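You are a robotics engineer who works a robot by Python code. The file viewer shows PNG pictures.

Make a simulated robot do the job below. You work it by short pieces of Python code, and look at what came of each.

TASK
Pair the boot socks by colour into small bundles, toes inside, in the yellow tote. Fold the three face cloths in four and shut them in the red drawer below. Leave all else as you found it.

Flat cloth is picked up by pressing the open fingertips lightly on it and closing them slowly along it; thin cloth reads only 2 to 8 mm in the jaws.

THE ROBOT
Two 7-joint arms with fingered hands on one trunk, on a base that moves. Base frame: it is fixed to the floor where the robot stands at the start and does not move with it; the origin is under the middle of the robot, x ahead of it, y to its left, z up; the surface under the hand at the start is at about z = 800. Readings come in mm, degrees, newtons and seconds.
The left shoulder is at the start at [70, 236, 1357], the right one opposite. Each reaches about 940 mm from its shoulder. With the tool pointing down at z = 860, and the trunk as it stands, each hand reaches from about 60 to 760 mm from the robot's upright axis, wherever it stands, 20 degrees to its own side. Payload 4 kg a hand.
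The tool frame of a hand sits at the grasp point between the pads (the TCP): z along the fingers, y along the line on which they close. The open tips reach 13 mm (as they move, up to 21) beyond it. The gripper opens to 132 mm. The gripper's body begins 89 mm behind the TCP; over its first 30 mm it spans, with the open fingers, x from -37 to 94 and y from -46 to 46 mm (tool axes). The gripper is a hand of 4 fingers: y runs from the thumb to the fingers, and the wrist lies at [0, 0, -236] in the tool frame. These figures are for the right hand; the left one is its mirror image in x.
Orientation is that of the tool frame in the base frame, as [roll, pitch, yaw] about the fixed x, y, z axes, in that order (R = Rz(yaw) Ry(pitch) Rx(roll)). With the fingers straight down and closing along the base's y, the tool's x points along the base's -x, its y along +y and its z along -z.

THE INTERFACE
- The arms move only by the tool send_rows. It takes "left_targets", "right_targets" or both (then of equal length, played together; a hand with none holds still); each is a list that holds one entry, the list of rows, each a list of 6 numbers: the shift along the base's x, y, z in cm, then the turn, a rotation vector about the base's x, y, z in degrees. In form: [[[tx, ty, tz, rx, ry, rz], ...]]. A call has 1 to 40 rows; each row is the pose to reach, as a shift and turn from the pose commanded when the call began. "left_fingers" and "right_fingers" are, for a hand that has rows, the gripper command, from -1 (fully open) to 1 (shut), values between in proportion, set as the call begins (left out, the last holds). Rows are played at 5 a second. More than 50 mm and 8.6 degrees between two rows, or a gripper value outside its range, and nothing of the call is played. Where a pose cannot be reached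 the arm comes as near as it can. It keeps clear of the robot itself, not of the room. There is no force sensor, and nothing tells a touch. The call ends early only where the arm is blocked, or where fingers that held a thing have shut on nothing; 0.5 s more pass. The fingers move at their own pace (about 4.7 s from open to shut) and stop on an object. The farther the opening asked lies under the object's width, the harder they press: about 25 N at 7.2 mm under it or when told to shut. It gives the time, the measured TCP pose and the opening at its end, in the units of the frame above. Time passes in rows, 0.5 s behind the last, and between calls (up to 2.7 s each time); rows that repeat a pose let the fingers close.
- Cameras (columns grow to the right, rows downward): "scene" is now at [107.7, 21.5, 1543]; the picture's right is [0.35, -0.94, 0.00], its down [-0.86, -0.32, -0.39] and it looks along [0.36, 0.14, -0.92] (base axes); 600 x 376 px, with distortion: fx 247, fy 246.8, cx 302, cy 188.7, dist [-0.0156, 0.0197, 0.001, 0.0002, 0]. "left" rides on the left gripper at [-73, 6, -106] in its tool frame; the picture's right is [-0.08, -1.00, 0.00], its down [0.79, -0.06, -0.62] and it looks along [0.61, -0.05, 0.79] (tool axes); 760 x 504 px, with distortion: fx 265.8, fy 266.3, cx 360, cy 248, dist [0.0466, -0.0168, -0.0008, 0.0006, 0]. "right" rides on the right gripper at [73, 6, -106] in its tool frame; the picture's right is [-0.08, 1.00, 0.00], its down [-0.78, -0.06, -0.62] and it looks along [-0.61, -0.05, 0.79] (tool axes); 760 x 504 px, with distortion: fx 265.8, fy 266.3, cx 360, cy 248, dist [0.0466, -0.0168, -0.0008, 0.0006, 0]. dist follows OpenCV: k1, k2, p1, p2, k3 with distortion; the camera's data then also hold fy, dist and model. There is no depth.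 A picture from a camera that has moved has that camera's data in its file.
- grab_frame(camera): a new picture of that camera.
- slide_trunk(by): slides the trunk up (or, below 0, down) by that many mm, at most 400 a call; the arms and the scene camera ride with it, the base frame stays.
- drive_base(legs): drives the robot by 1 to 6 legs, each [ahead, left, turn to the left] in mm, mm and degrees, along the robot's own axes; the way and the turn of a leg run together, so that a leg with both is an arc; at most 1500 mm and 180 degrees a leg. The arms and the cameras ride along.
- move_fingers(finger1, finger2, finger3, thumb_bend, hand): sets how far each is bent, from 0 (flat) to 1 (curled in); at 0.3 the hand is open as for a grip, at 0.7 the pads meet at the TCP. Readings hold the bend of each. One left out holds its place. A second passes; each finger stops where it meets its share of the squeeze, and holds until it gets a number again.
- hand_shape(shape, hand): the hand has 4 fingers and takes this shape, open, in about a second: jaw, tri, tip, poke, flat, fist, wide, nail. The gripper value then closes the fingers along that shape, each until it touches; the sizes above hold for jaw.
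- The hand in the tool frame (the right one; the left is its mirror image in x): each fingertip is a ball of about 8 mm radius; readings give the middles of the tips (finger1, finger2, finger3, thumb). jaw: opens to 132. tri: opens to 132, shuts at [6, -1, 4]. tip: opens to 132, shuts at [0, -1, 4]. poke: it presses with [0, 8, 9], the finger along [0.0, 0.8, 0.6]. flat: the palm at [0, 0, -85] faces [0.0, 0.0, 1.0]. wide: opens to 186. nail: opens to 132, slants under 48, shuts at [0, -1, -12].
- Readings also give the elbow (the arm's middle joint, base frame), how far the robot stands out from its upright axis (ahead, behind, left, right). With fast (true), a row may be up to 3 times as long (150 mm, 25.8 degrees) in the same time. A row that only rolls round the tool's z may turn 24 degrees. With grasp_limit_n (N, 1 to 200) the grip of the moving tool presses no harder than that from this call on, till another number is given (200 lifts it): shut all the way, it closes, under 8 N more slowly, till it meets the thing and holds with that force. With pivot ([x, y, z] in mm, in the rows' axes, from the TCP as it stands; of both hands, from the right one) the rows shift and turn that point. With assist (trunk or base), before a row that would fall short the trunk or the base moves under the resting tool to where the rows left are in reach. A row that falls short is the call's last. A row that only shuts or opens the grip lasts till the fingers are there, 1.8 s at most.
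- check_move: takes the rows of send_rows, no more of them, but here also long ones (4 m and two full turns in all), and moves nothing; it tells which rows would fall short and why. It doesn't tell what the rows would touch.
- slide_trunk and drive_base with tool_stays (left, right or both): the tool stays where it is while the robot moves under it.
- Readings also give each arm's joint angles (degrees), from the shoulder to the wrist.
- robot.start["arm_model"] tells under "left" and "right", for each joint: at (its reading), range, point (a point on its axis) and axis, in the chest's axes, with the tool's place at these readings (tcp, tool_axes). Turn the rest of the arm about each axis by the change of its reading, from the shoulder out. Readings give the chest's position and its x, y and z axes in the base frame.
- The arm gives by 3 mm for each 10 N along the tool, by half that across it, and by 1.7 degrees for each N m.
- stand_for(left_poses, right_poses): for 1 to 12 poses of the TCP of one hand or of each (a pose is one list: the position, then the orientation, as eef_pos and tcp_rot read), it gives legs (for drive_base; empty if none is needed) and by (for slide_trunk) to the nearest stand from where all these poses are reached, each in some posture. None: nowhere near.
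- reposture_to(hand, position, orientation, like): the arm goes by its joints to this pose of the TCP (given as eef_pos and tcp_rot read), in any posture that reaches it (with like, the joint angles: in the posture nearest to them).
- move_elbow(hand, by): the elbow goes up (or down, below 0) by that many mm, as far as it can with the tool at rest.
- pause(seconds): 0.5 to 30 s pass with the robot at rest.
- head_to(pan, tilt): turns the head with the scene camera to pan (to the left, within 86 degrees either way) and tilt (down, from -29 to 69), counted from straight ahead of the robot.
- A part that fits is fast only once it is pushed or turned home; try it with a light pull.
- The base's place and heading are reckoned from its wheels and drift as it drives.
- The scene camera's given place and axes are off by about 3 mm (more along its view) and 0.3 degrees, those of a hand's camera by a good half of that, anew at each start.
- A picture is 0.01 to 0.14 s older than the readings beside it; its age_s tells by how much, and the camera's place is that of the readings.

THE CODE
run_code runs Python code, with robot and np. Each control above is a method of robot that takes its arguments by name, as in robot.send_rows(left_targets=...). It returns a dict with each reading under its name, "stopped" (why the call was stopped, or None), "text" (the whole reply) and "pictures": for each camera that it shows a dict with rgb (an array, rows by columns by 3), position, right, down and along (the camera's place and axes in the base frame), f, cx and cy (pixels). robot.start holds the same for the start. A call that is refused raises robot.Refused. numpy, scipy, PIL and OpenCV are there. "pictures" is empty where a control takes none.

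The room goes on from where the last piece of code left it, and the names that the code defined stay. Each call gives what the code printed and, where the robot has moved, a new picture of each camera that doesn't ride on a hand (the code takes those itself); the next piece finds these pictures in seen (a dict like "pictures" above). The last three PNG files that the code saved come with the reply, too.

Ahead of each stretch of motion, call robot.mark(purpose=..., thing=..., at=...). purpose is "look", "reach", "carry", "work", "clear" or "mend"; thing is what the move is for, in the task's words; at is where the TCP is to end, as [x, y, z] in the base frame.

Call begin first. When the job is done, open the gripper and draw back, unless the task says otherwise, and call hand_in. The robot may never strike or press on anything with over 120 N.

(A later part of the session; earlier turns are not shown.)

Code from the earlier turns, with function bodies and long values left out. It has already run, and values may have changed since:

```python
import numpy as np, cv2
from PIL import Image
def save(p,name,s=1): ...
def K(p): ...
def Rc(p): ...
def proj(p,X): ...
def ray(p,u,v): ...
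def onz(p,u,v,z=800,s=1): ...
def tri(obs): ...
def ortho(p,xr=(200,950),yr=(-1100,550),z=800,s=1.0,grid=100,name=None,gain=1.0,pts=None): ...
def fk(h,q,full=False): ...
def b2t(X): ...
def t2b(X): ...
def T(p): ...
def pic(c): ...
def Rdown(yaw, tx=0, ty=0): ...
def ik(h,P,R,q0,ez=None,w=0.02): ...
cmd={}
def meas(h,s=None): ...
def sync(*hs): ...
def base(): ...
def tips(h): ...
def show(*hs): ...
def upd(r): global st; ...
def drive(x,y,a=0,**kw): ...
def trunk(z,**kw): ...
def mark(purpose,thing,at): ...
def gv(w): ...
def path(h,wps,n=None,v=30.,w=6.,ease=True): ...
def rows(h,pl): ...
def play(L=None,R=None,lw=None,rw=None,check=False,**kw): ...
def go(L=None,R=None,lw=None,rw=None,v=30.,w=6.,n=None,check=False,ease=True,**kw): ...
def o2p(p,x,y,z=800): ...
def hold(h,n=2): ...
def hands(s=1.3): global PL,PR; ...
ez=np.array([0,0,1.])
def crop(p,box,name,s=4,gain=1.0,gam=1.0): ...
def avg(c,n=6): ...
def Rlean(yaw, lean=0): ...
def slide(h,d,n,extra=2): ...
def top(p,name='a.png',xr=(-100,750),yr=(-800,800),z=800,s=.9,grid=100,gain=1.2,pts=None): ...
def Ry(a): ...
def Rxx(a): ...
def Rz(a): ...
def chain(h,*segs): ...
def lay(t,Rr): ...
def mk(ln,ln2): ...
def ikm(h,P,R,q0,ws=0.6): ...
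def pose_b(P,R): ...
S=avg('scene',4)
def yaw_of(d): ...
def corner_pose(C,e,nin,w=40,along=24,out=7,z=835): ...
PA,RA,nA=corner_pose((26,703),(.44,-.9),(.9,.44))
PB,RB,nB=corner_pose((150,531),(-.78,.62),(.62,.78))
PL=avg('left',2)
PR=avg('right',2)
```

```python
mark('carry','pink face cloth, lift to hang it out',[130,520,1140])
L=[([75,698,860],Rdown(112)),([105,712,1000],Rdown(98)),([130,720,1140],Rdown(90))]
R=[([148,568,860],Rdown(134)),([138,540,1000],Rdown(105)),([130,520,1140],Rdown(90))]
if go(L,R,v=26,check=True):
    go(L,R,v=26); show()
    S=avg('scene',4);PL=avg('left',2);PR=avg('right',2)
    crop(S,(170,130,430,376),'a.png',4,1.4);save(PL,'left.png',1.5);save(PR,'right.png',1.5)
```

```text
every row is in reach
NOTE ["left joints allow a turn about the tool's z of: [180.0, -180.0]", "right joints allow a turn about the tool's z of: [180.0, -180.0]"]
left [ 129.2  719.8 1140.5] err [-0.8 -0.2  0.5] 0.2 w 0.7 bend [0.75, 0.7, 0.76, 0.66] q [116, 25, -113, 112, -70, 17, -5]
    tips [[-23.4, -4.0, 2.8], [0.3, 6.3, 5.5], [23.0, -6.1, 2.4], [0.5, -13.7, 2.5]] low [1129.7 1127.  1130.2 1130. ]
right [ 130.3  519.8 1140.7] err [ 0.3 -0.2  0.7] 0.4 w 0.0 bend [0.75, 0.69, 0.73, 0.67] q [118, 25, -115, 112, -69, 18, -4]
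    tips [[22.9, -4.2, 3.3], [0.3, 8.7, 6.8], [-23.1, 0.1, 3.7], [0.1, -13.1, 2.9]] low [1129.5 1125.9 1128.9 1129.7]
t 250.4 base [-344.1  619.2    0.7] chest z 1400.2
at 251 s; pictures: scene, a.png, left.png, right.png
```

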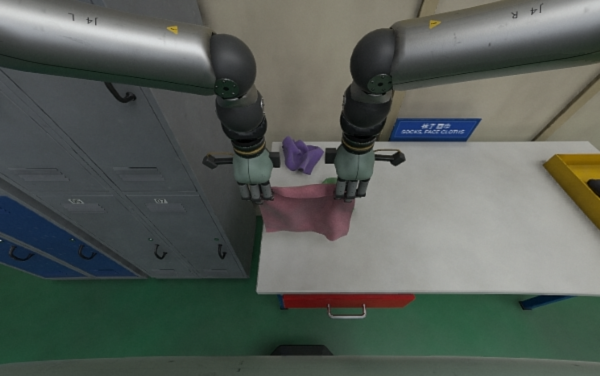

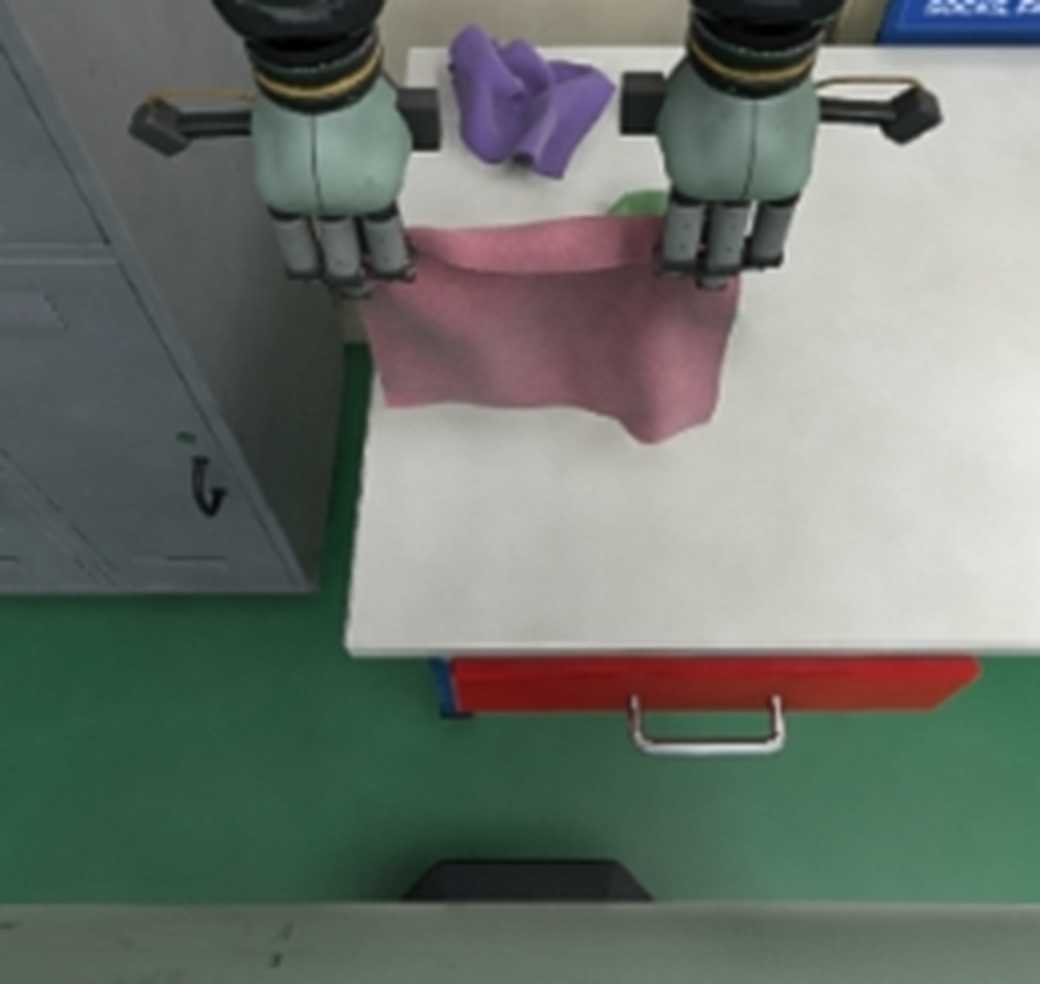

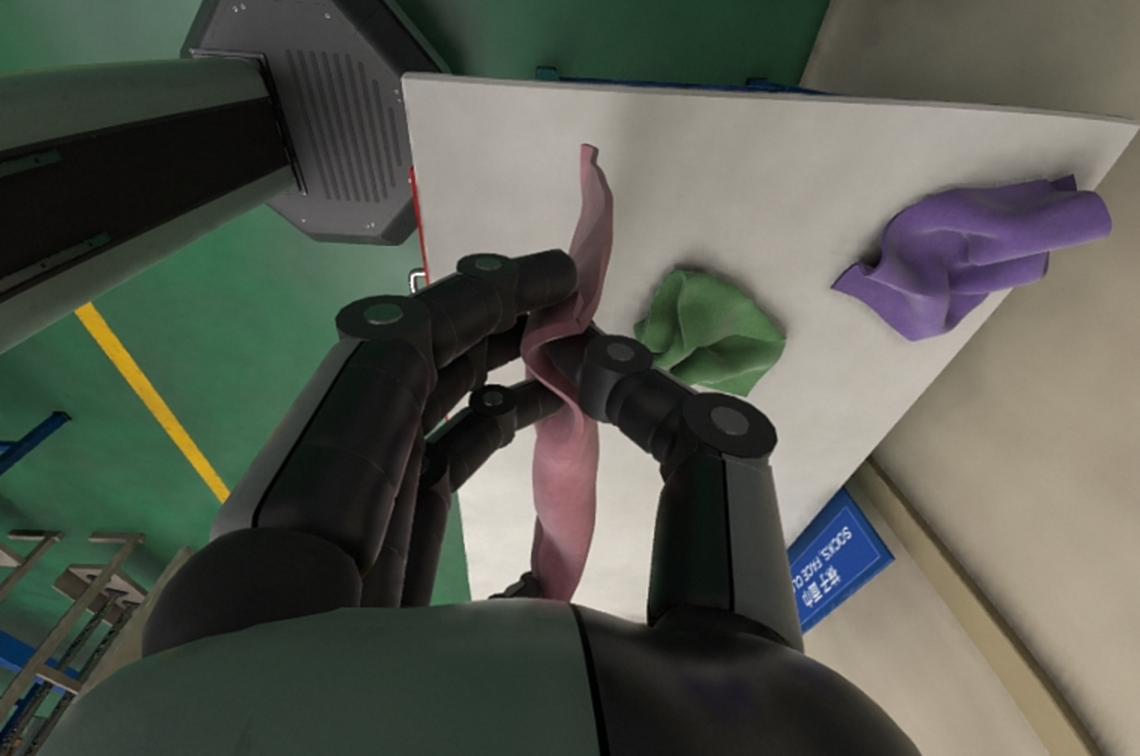

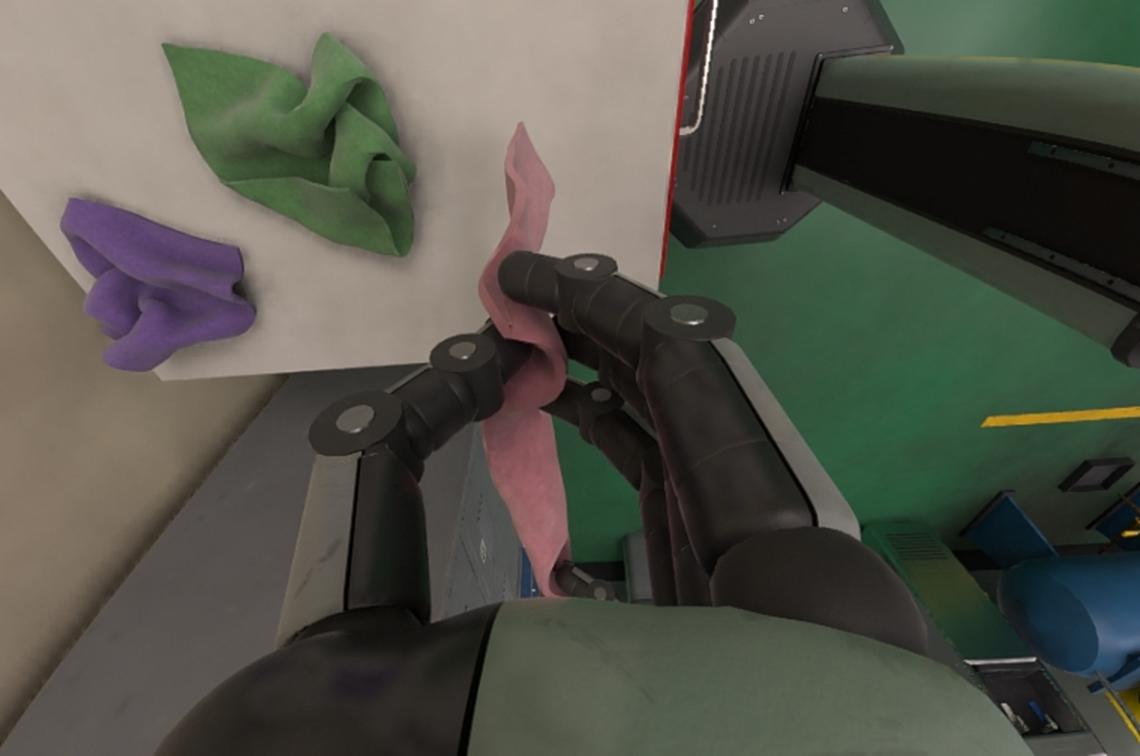

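```python
def cp(p,box,s,u,v): return (p,box[0]+(u+.5)/s-.5,box[1]+(v+.5)/s-.5)
bx=(170,130)
print(tri([cp(S,bx,4,387,406),(PL,587,145,1.5)]))
print(tri([cp(S,bx,4,711,420),(PR,521,122,1.5)]))
def vert(p,x,yr,zr,name,s=2.5,gain=1.4):
    ys=yr[1]-(np.arange(int((yr[1]-yr[0])*s))+.5)/s; zs=zr[1]-(np.arange(int((zr[1]-zr[0])*s))+.5)/s
    Z,Y=np.meshgrid(zs,ys,indexing='ij'); uv=proj(p,np.stack([np.full_like(Z,x),Y,Z],-1)).astype(np.float32)
    im=np.clip(cv2.remap(np.asarray(p['rgb']).astype(np.uint8),uv[...,0],uv[...,1],cv2.INTER_CUBIC)*float(gain),0,255).astype(np.uint8)
    for z in range(int(np.ceil(zr[0]/50))*50,int(zr[1]),50):
        r_=int((zr[1]-z)*s); cv2.line(im,(0,r_),(im.shape[1],r_),(0,200,200),1); cv2.putText(im,str(z),(2,r_-2),0,.45,(255,255,0),1,cv2.LINE_AA)
    for y in range(int(np.ceil(yr[0]/50))*50,int(yr[1]),50):
        c=int((yr[1]-y)*s); cv2.line(im,(c,0),(c,im.shape[0]),(0,200,200),1); cv2.putText(im,str(y),(c+2,12),0,.45,(255,255,0),1,cv2.LINE_AA)
    Image.fromarray(im).save(name)
vert(S,140,(450,800),(820,1200),'a.png')
```

```text
(array([167.2, 738.1, 882.4]), [0.9, 0.9])
(array([140. , 481.3, 915.8]), [0.3, 0.3])
at 251 s; pictures: a.png
```

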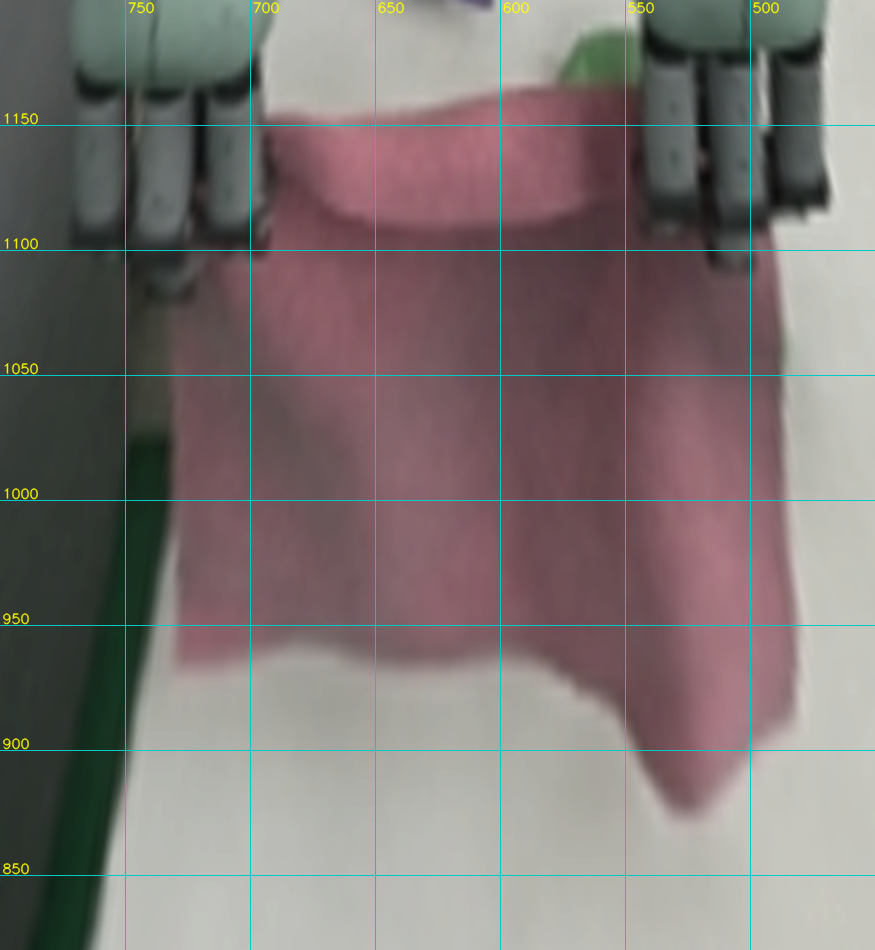

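```python
mark('carry','pink face cloth to the free table',[240,20,1090])
drive(-320,140,0); show()
b=base(); yc=b[1]
go([([240,yc+112,1095],Rdown(90))],[([240,yc-112,1095],Rdown(90))],v=20); show()
S=avg('scene',4);PL=avg('left',2);PR=avg('right',2)
crop(S,(170,110,430,330),'a.png',4,1.4);save(PL,'left.png',1.5);save(PR,'right.png',1.5)
```

```text
left [ 150.1  223.7 1140.4] err [0. 0. 0.] 0.0 w 0.7 bend [0.75, 0.7, 0.76, 0.66] q [116, 25, -113, 112, -70, 17, -5]
    tips [[-23.4, -4.0, 2.8], [0.3, 6.3, 5.5], [23.0, -6.1, 2.4], [0.5, -13.7, 2.5]] low [1129.6 1126.9 1130.1 1129.9]
right [ 145.9   23.9 1140. ] err [0. 0. 0.] 0.0 w 0.0 bend [0.75, 0.69, 0.73, 0.67] q [118, 25, -115, 112, -69, 18, -4]
    tips [[22.9, -4.2, 3.3], [0.3, 8.7, 6.8], [-23.1, 0.1, 3.7], [0.1, -13.1, 2.9]] low [1128.8 1125.2 1128.2 1129. ]
t 254.0 base [-328.3  132.4   -1. ] chest z 1400.3
NOTE ["left joints allow a turn about the tool's z of: [160.0, -190.0]", "right joints allow a turn about the tool's z of: [200.0, -160.0]"]
left [ 240.3  244.3 1095. ] err [ 0.3 -0.1 -0. ] 0.7 w 0.7 bend [0.75, 0.71, 0.75, 0.66] q [110, 21, -119, 92, -67, 18, -20]
    tips [[-23.4, -4.0, 2.8], [0.3, 6.3, 5.5], [22.8, -5.0, 1.6], [0.5, -13.7, 2.5]] low [1084.1 1081.5 1085.5 1084.5]
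right [ 239.9   22.8 1095.1] err [-0.1  2.4  0.1] 0.1 w 0.0 bend [0.75, 0.69, 0.73, 0.67] q [111, 18, -121, 90, -66, 19, -20]
    tips [[22.9, -4.2, 3.3], [0.3, 8.7, 6.8], [-23.1, 0.1, 3.7], [0.1, -13.1, 2.9]] low [1083.8 1080.3 1083.4 1084.2]
t 256.0 base [-328.3  132.5   -1. ] chest z 1400.2
at 256 s; pictures: scene, a.png, left.png, right.png
```

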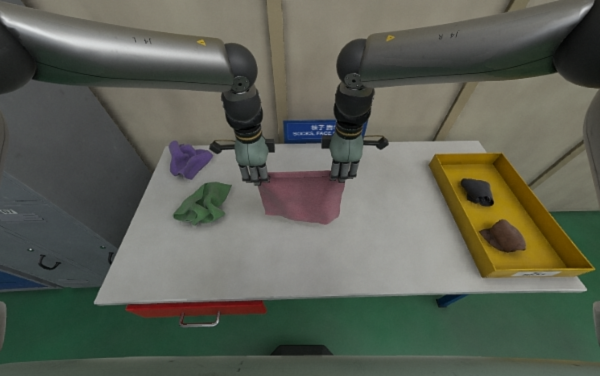

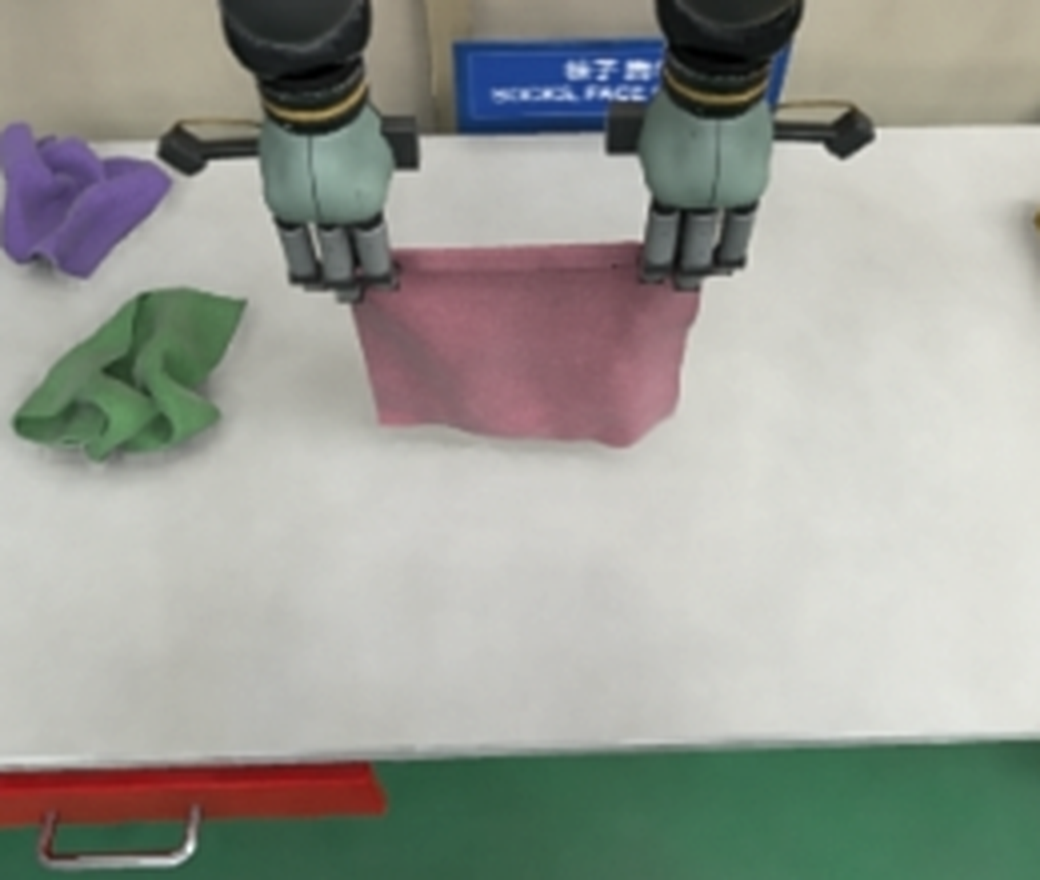

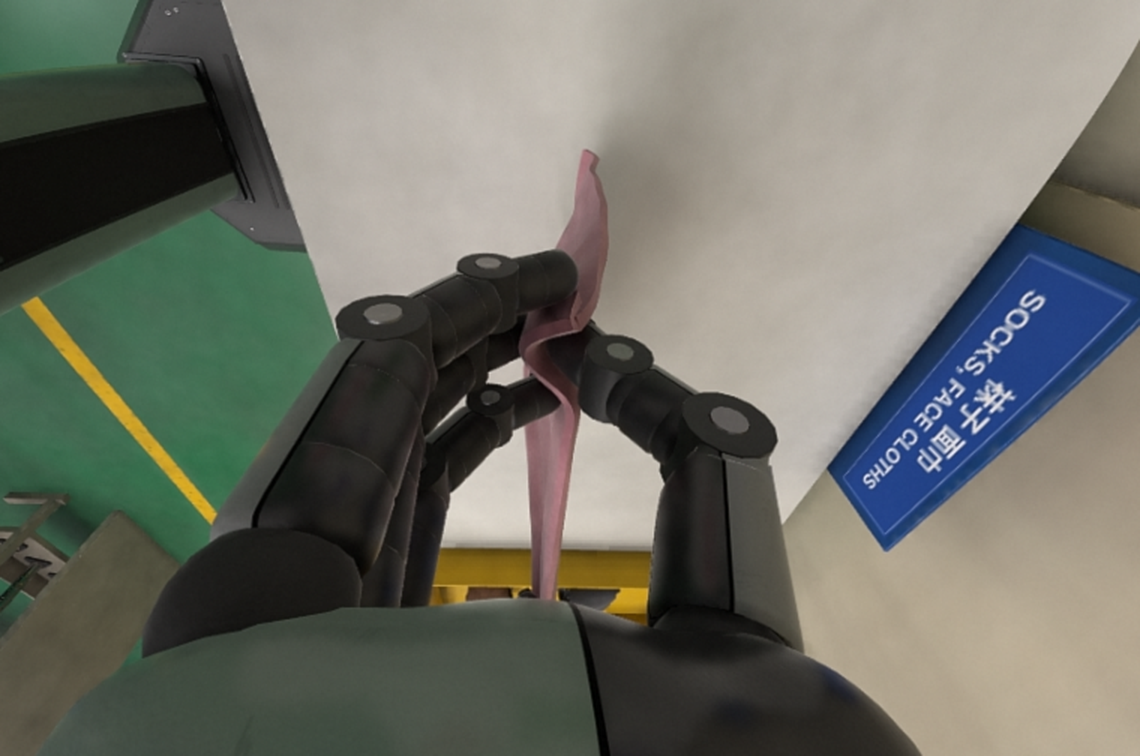

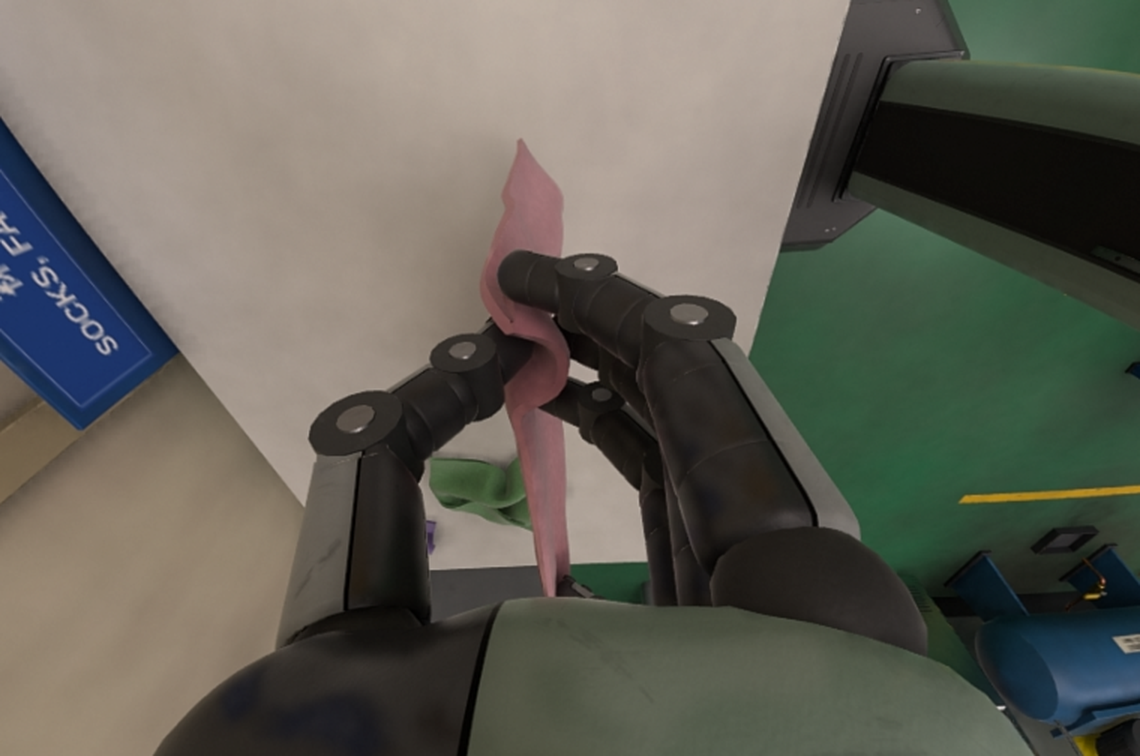

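```python
sync()
yl,yr_=cmd['left'][0][1],cmd['right'][0][1]
mark('work','fold the pink face cloth in half',[20,yr_,885])
xz=[(232,1055),(195,1015),(115,945),(20,885)]
go([([x,yl,z],Rdown(90)) for x,z in xz],[([x,yr_,z],Rdown(90)) for x,z in xz],v=18); show()
S=avg('scene',4);PL=avg('left',2);PR=avg('right',2)
top(S,'a.png',xr=(-50,350),yr=(-100,350),s=2.4,grid=50,gain=1.3,z=804);top(PL,'b.png',xr=(-50,350),yr=(-100,350),s=2.4,grid=50,gain=1.3,z=805);top(PR,'c.png',xr=(-50,350),yr=(-100,350),s=2.4,grid=50,gain=1.4,z=803)
```

```text
NOTE ["left joints allow a turn about the tool's z of: [180.0, -180.0]", "right joints allow a turn about the tool's z of: [180.0, -180.0]"]
left [ 20.1 243.9 884.9] err [ 0.1 -0.4 -0.1] 0.5 w 0.7 bend [0.75, 0.7, 0.75, 0.66] q [84, 23, -126, 117, -58, -22, 1]
    tips [[-23.4, -4.0, 2.8], [0.3, 6.3, 5.5], [22.7, -4.7, 3.1], [0.5, -13.7, 2.5]] low [874.2 871.4 873.7 874.4]
right [ 20.   22.3 885.2] err [ 0.  -0.5  0.2] 0.2 w 0.0 bend [0.75, 0.69, 0.73, 0.67] q [86, 21, -127, 116, -56, -20, -1]
    tips [[22.9, -4.2, 3.3], [0.3, 8.7, 6.8], [-23.1, 0.1, 3.7], [0.1, -13.1, 2.9]] low [873.8 870.4 873.6 874.3]
t 260.9 base [-328.3  132.5   -1. ] chest z 1400.7
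at 261 s; pictures: scene, a.png, b.png, c.png
```

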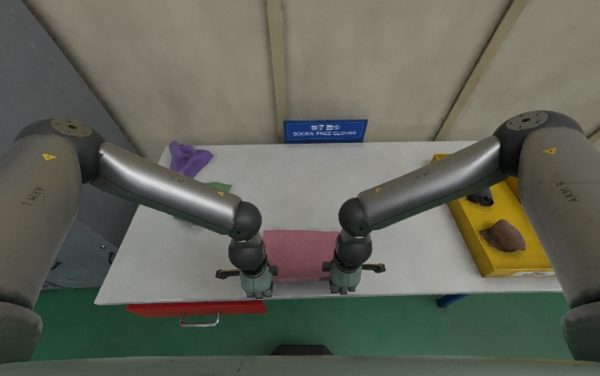

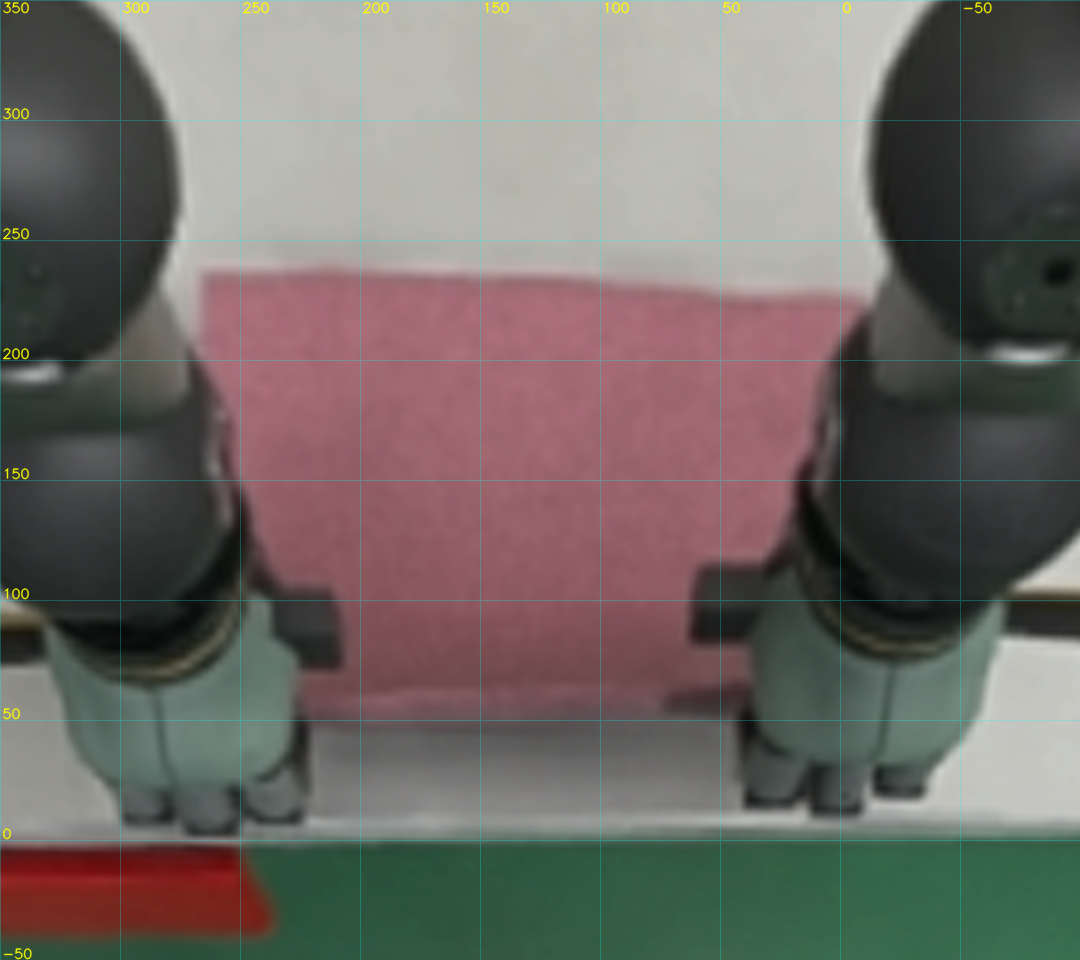

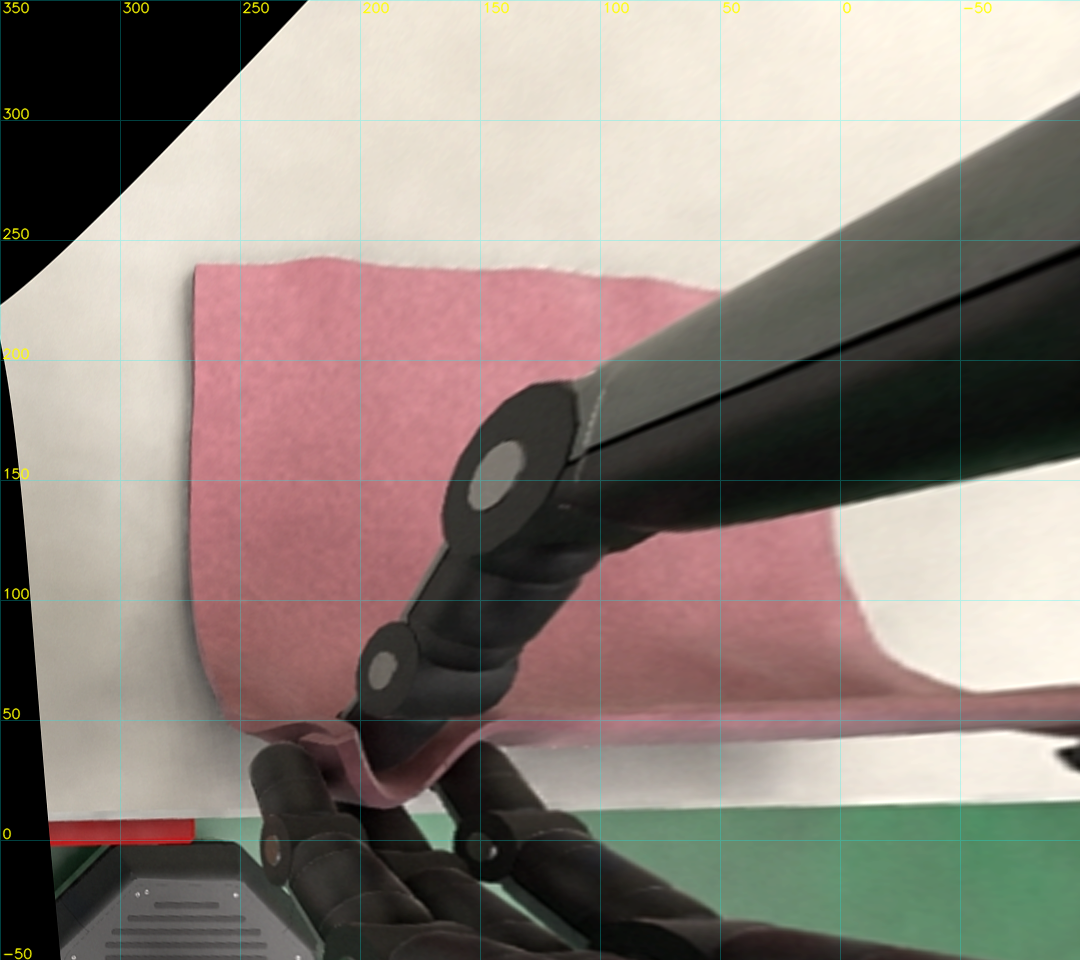

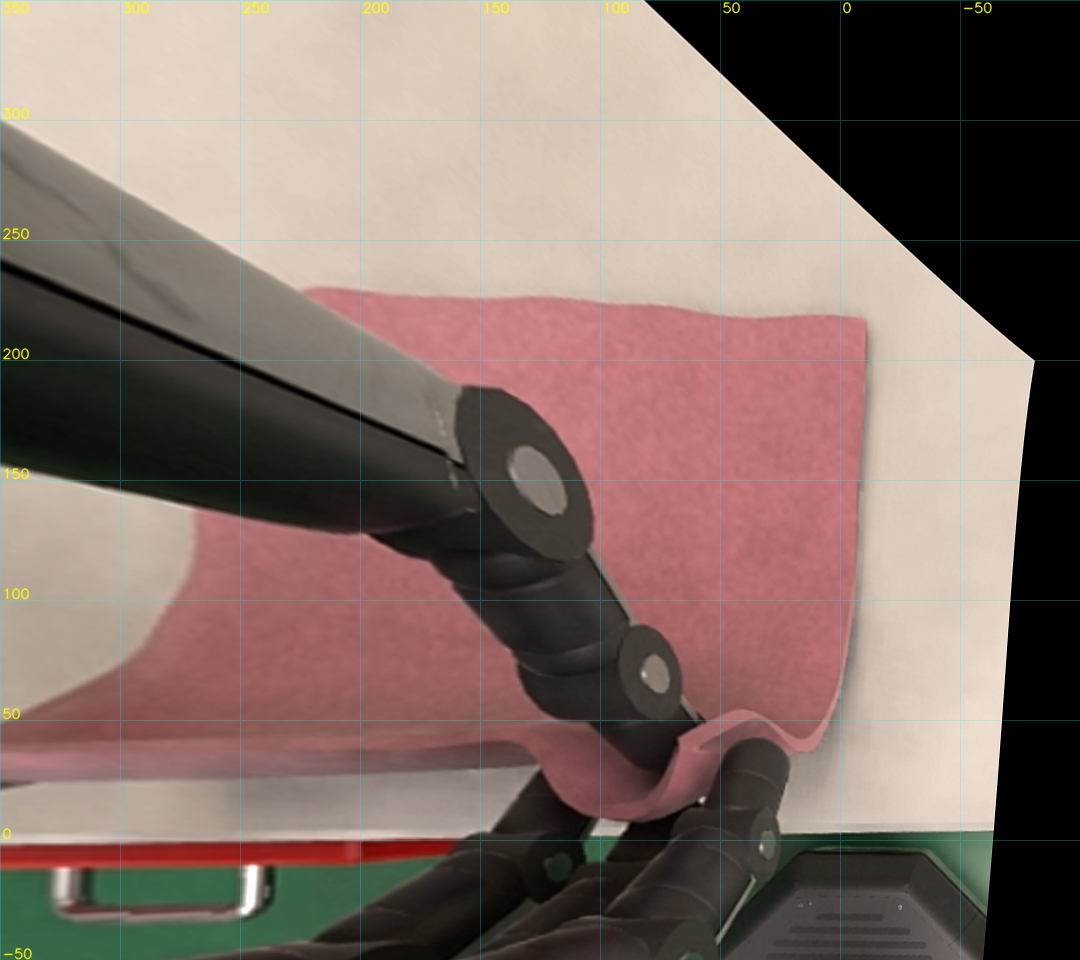

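```python
def over(h,xe,ye,yaw=87,lean=25,z=828):
    P=cmd[h][0]; x0,y0=P[0],P[1]
    fr=[(.22,906,0),(.5,905,.3),(.8,868,.7),(1,z,1)]
    return [([x0+f*(xe-x0),y0+f*(ye-y0),zz],Rlean(90+f*(yaw-90),lean*l)) for f,zz,l in fr]
L=over('left',197,246,z=830);R=over('right',170,25,z=827)
if go(L,R,v=16,check=True):
    go(L,R,v=16); show()
    S=avg('scene',4);PL=avg('left',2);PR=avg('right',2)
    top(S,'a.png',xr=(0,300),yr=(-100,350),s=2.6,grid=50,gain=1.3,z=806);save(PL,'left.png',1.5);save(PR,'right.png',1.5)
```

```text
every row is in reach
NOTE ["left joints allow a turn about the tool's z of: [0.0, 0.0]", "right joints allow a turn about the tool's z of: [230.0, -140.0]"]
left [196.5 245.5 830.1] err [-0.5 -0.5  0.1] 0.6 w 0.0 bend [0.75, 0.7, 0.74, 0.66] q [70, -9, -144, 24, -67, 50, -50]
    tips [[-23.6, -5.1, 2.2], [0.1, 5.8, 7.1], [23.3, -3.1, 3.5], [-0.2, -12.1, 2.4]] low [818.  818.1 817.6 814.9]
right [172.   25.8 827. ] err [ 2.   0.8 -0. ] 0.5 w 0.0 bend [0.75, 0.69, 0.73, 0.67] q [72, -4, -132, 36, -67, 39, -44]
    tips [[22.9, -4.2, 3.3], [0.1, 8.9, 6.4], [-23.3, 0.6, 3.8], [0.7, -11.3, 2.4]] low [814.  816.9 816.  812.1]
t 265.3 base [-328.3  132.5   -1. ] chest z 1401.4
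at 265 s; pictures: scene, a.png, left.png, right.png
```

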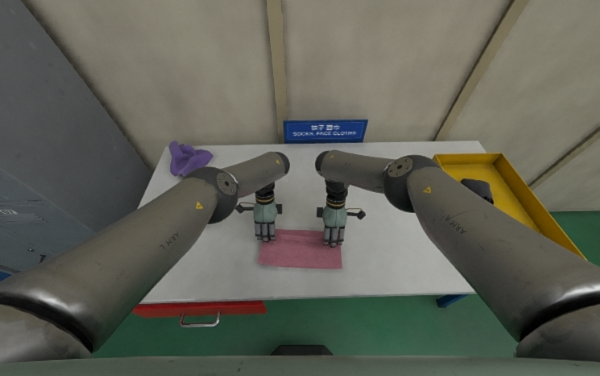

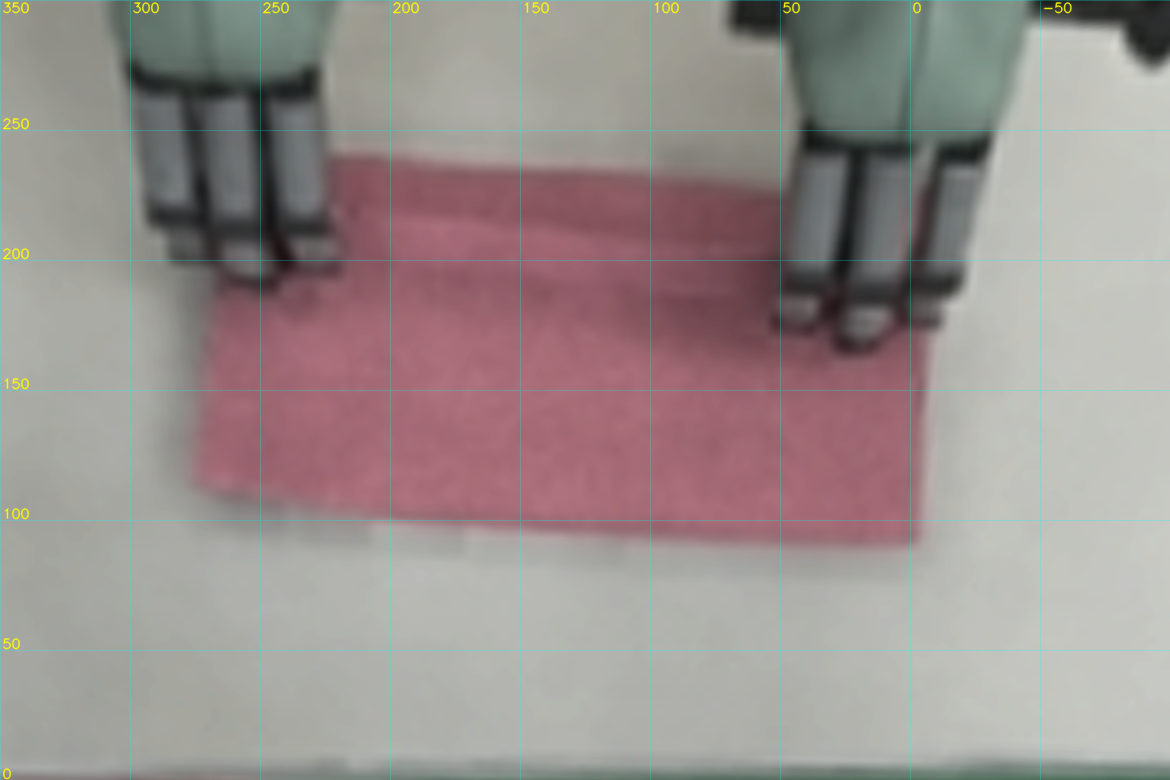

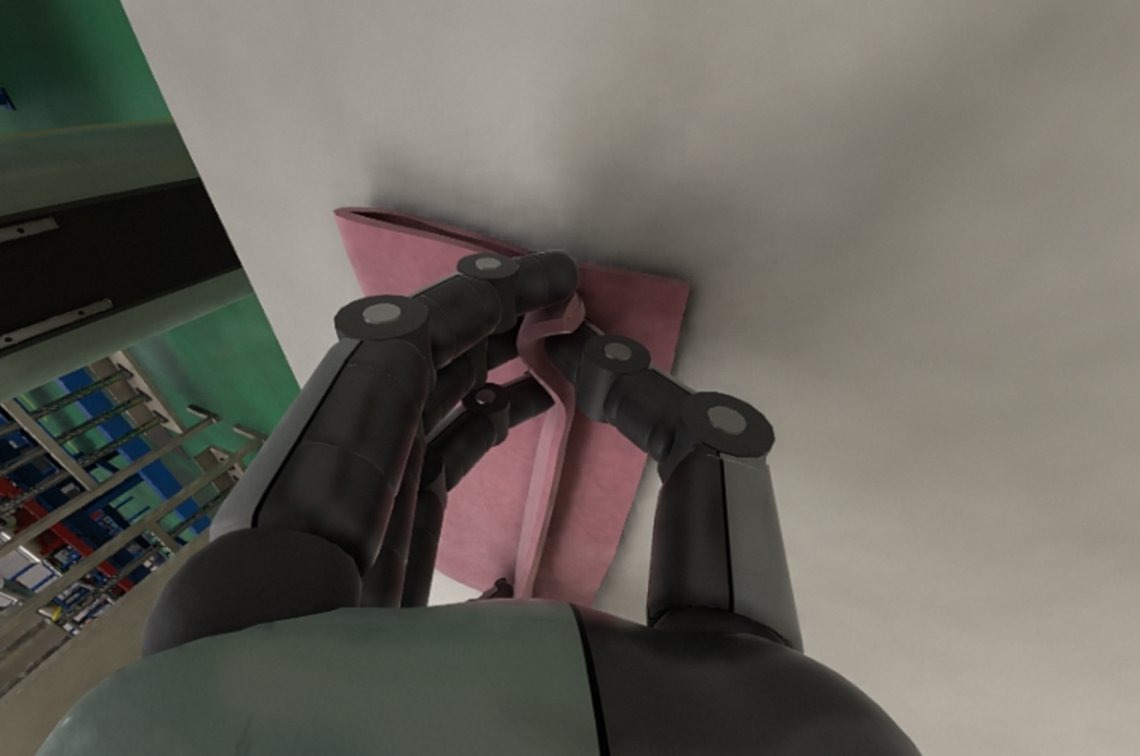

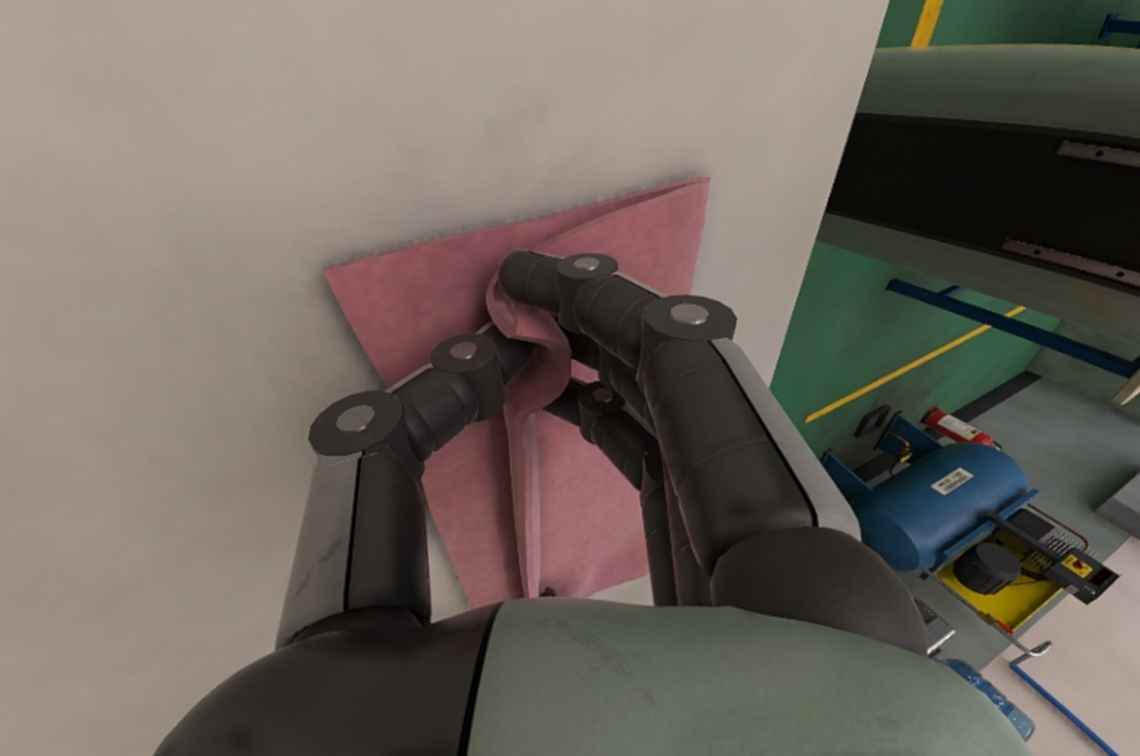

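```python
def rel(h,fw=34,yaw=87):
    P=cmd[h][0]; u=Rz(yaw-90)@np.array([1.,0,0])
    return chain(h,([(P+u*fw+ez*5,Rlean(yaw,10))],dict(n=8,ease=False)),([(P+u*(fw+4)+ez*35,Rlean(yaw,5)),(P+u*(fw-20)+ez*100,Rlean(yaw,0))],dict(n=8)))
if play(rel('left'),rel('right'),check=True):
    mark('clear','pink face cloth',cmd['right'][0]+np.array([14,0,100]))
    play(rel('left'),rel('right'),lw=44,rw=44); show()
    S=avg('scene',4);PL=avg('left',2);PR=avg('right',2)
    top(S,'a.png',xr=(0,300),yr=(-100,350),s=2.6,grid=50,gain=1.3,z=806);top(PL,'b.png',xr=(40,300),yr=(-50,320),s=3,grid=50,gain=1.3,z=808);top(PR,'c.png',xr=(40,300),yr=(-50,320),s=3,grid=50,gain=1.4,z=806)
```

```text
every row is in reach
NOTE ["left joints allow a turn about the tool's z of: [160.0, -210.0]", "right joints allow a turn about the tool's z of: [200.0, -170.0]"]
left [210.6 246.5 929.5] err [-0.3  1.3 -0.5] 0.9 w 44.8 bend [0.57, 0.57, 0.57, 0.56] q [82, 23, -107, 85, -70, -6, -29]
    tips [[-22.9, 30.4, 4.6], [-0.8, 30.2, 5.0], [22.9, 30.7, 6.0], [-0.1, -32.3, 2.4]] low [917.2 916.7 915.5 918.9]
right [184.4  22.9 927.5] err [ 0.4 -1.4  0.5] 0.3 w 44.4 bend [0.57, 0.57, 0.57, 0.56] q [87, 21, -115, 91, -64, -4, -18]
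    tips [[23.7, 29.4, 5.2], [-0.1, 30.3, 5.0], [-23.2, 30.2, 4.7], [-0.1, -32.4, 2.8]] low [914.1 914.4 914.9 916.8]
t 269.1 base [-328.3  132.5   -1. ] chest z 1400.4
at 269 s; pictures: scene, a.png, b.png, c.png
```

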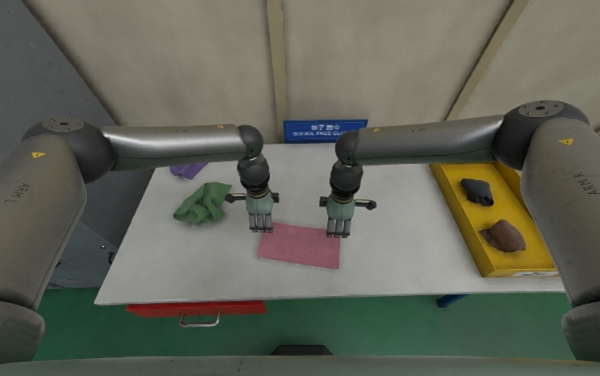

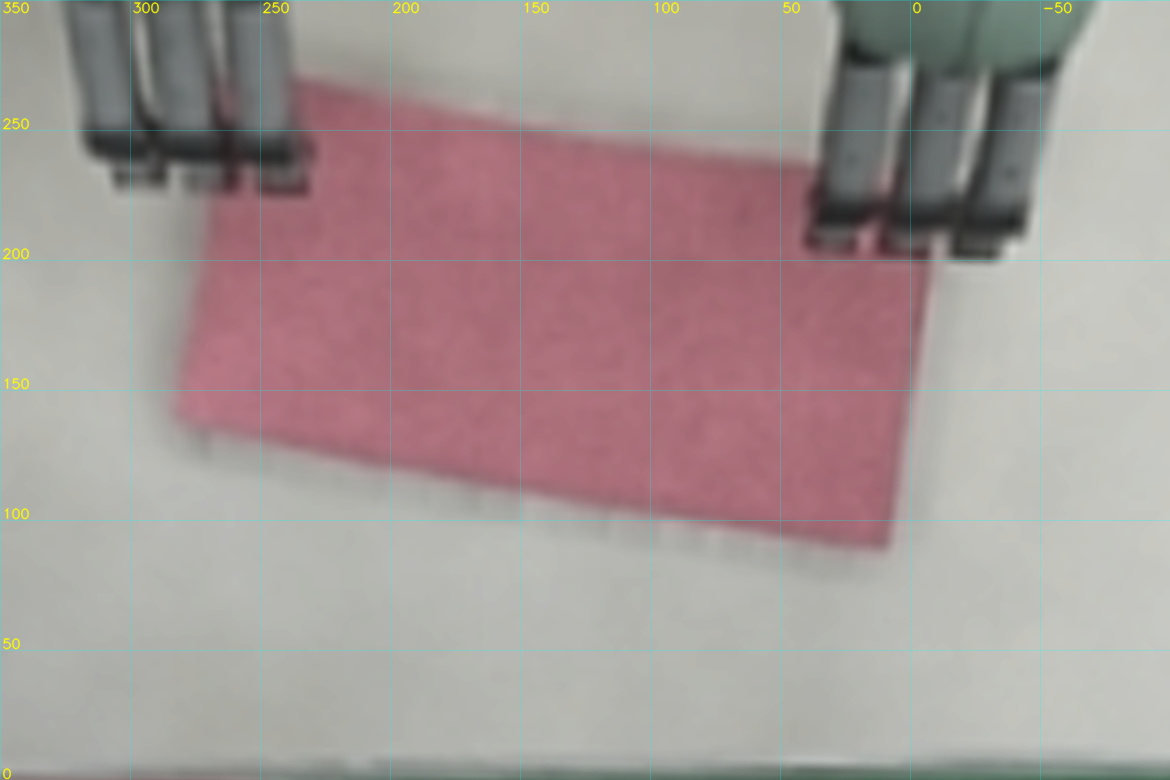

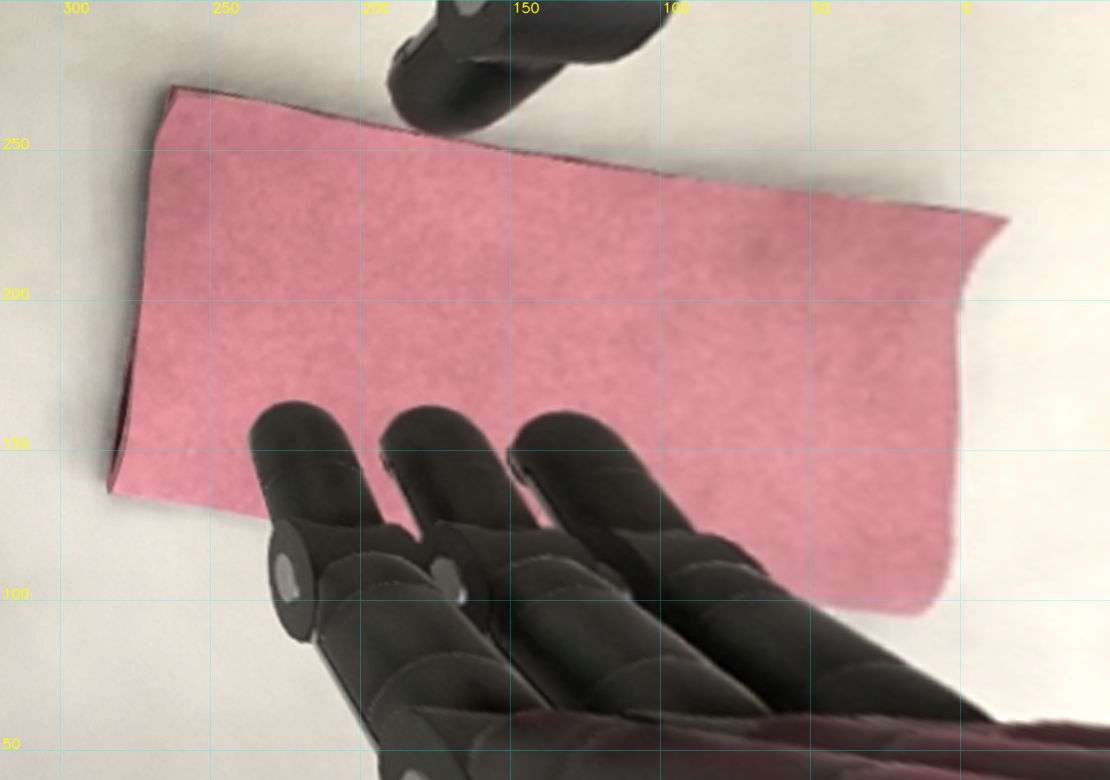

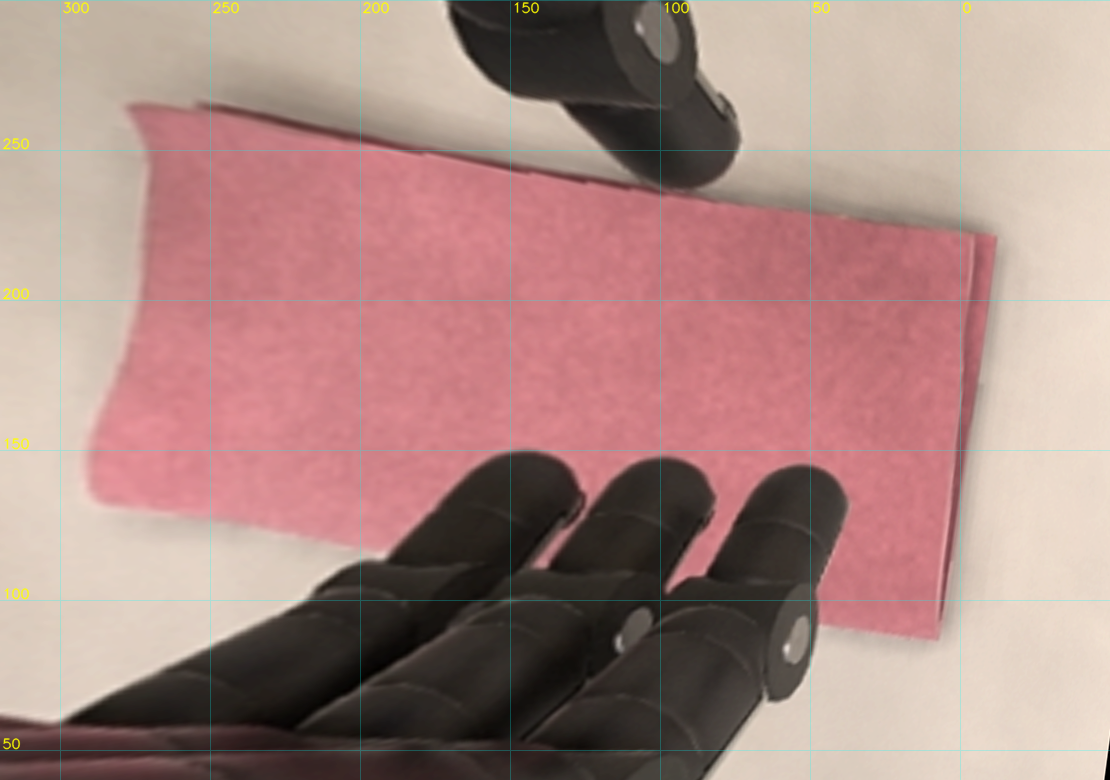

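```python
mark('reach','green face cloth, two corners',[430,430,815])
drive(-175,500,0); show()
S=avg('scene',6);PL=avg('left',3);PR=avg('right',3)
top(S,'a.png',xr=(220,740),yr=(330,800),s=1.9,grid=50,gain=1.5,z=815)
crop(PL,(100,0,700,450),'left.png',2,1.5);crop(PR,(60,50,660,500),'right.png',2,1.6)
```

```text
left [363.3 634.1 929.9] err [0. 0. 0.] 0.0 w 44.8 bend [0.57, 0.57, 0.57, 0.56] q [82, 23, -107, 85, -70, -6, -29]
    tips [[-22.9, 30.4, 4.6], [-0.8, 30.2, 5.0], [22.9, 30.7, 6.0], [-0.1, -32.3, 2.4]] low [917.6 917.1 915.9 919.3]
right [341.2 410.1 927.4] err [0. 0. 0.] 0.0 w 44.4 bend [0.57, 0.57, 0.57, 0.56] q [87, 21, -115, 91, -64, -4, -18]
    tips [[23.7, 29.4, 5.2], [-0.1, 30.3, 5.0], [-23.2, 30.2, 4.7], [-0.1, -32.4, 2.8]] low [914.1 914.4 914.8 916.6]
t 272.2 base [-173.8  514.2    0.2] chest z 1400.6
at 272 s; pictures: scene, a.png, left.png, right.png
```

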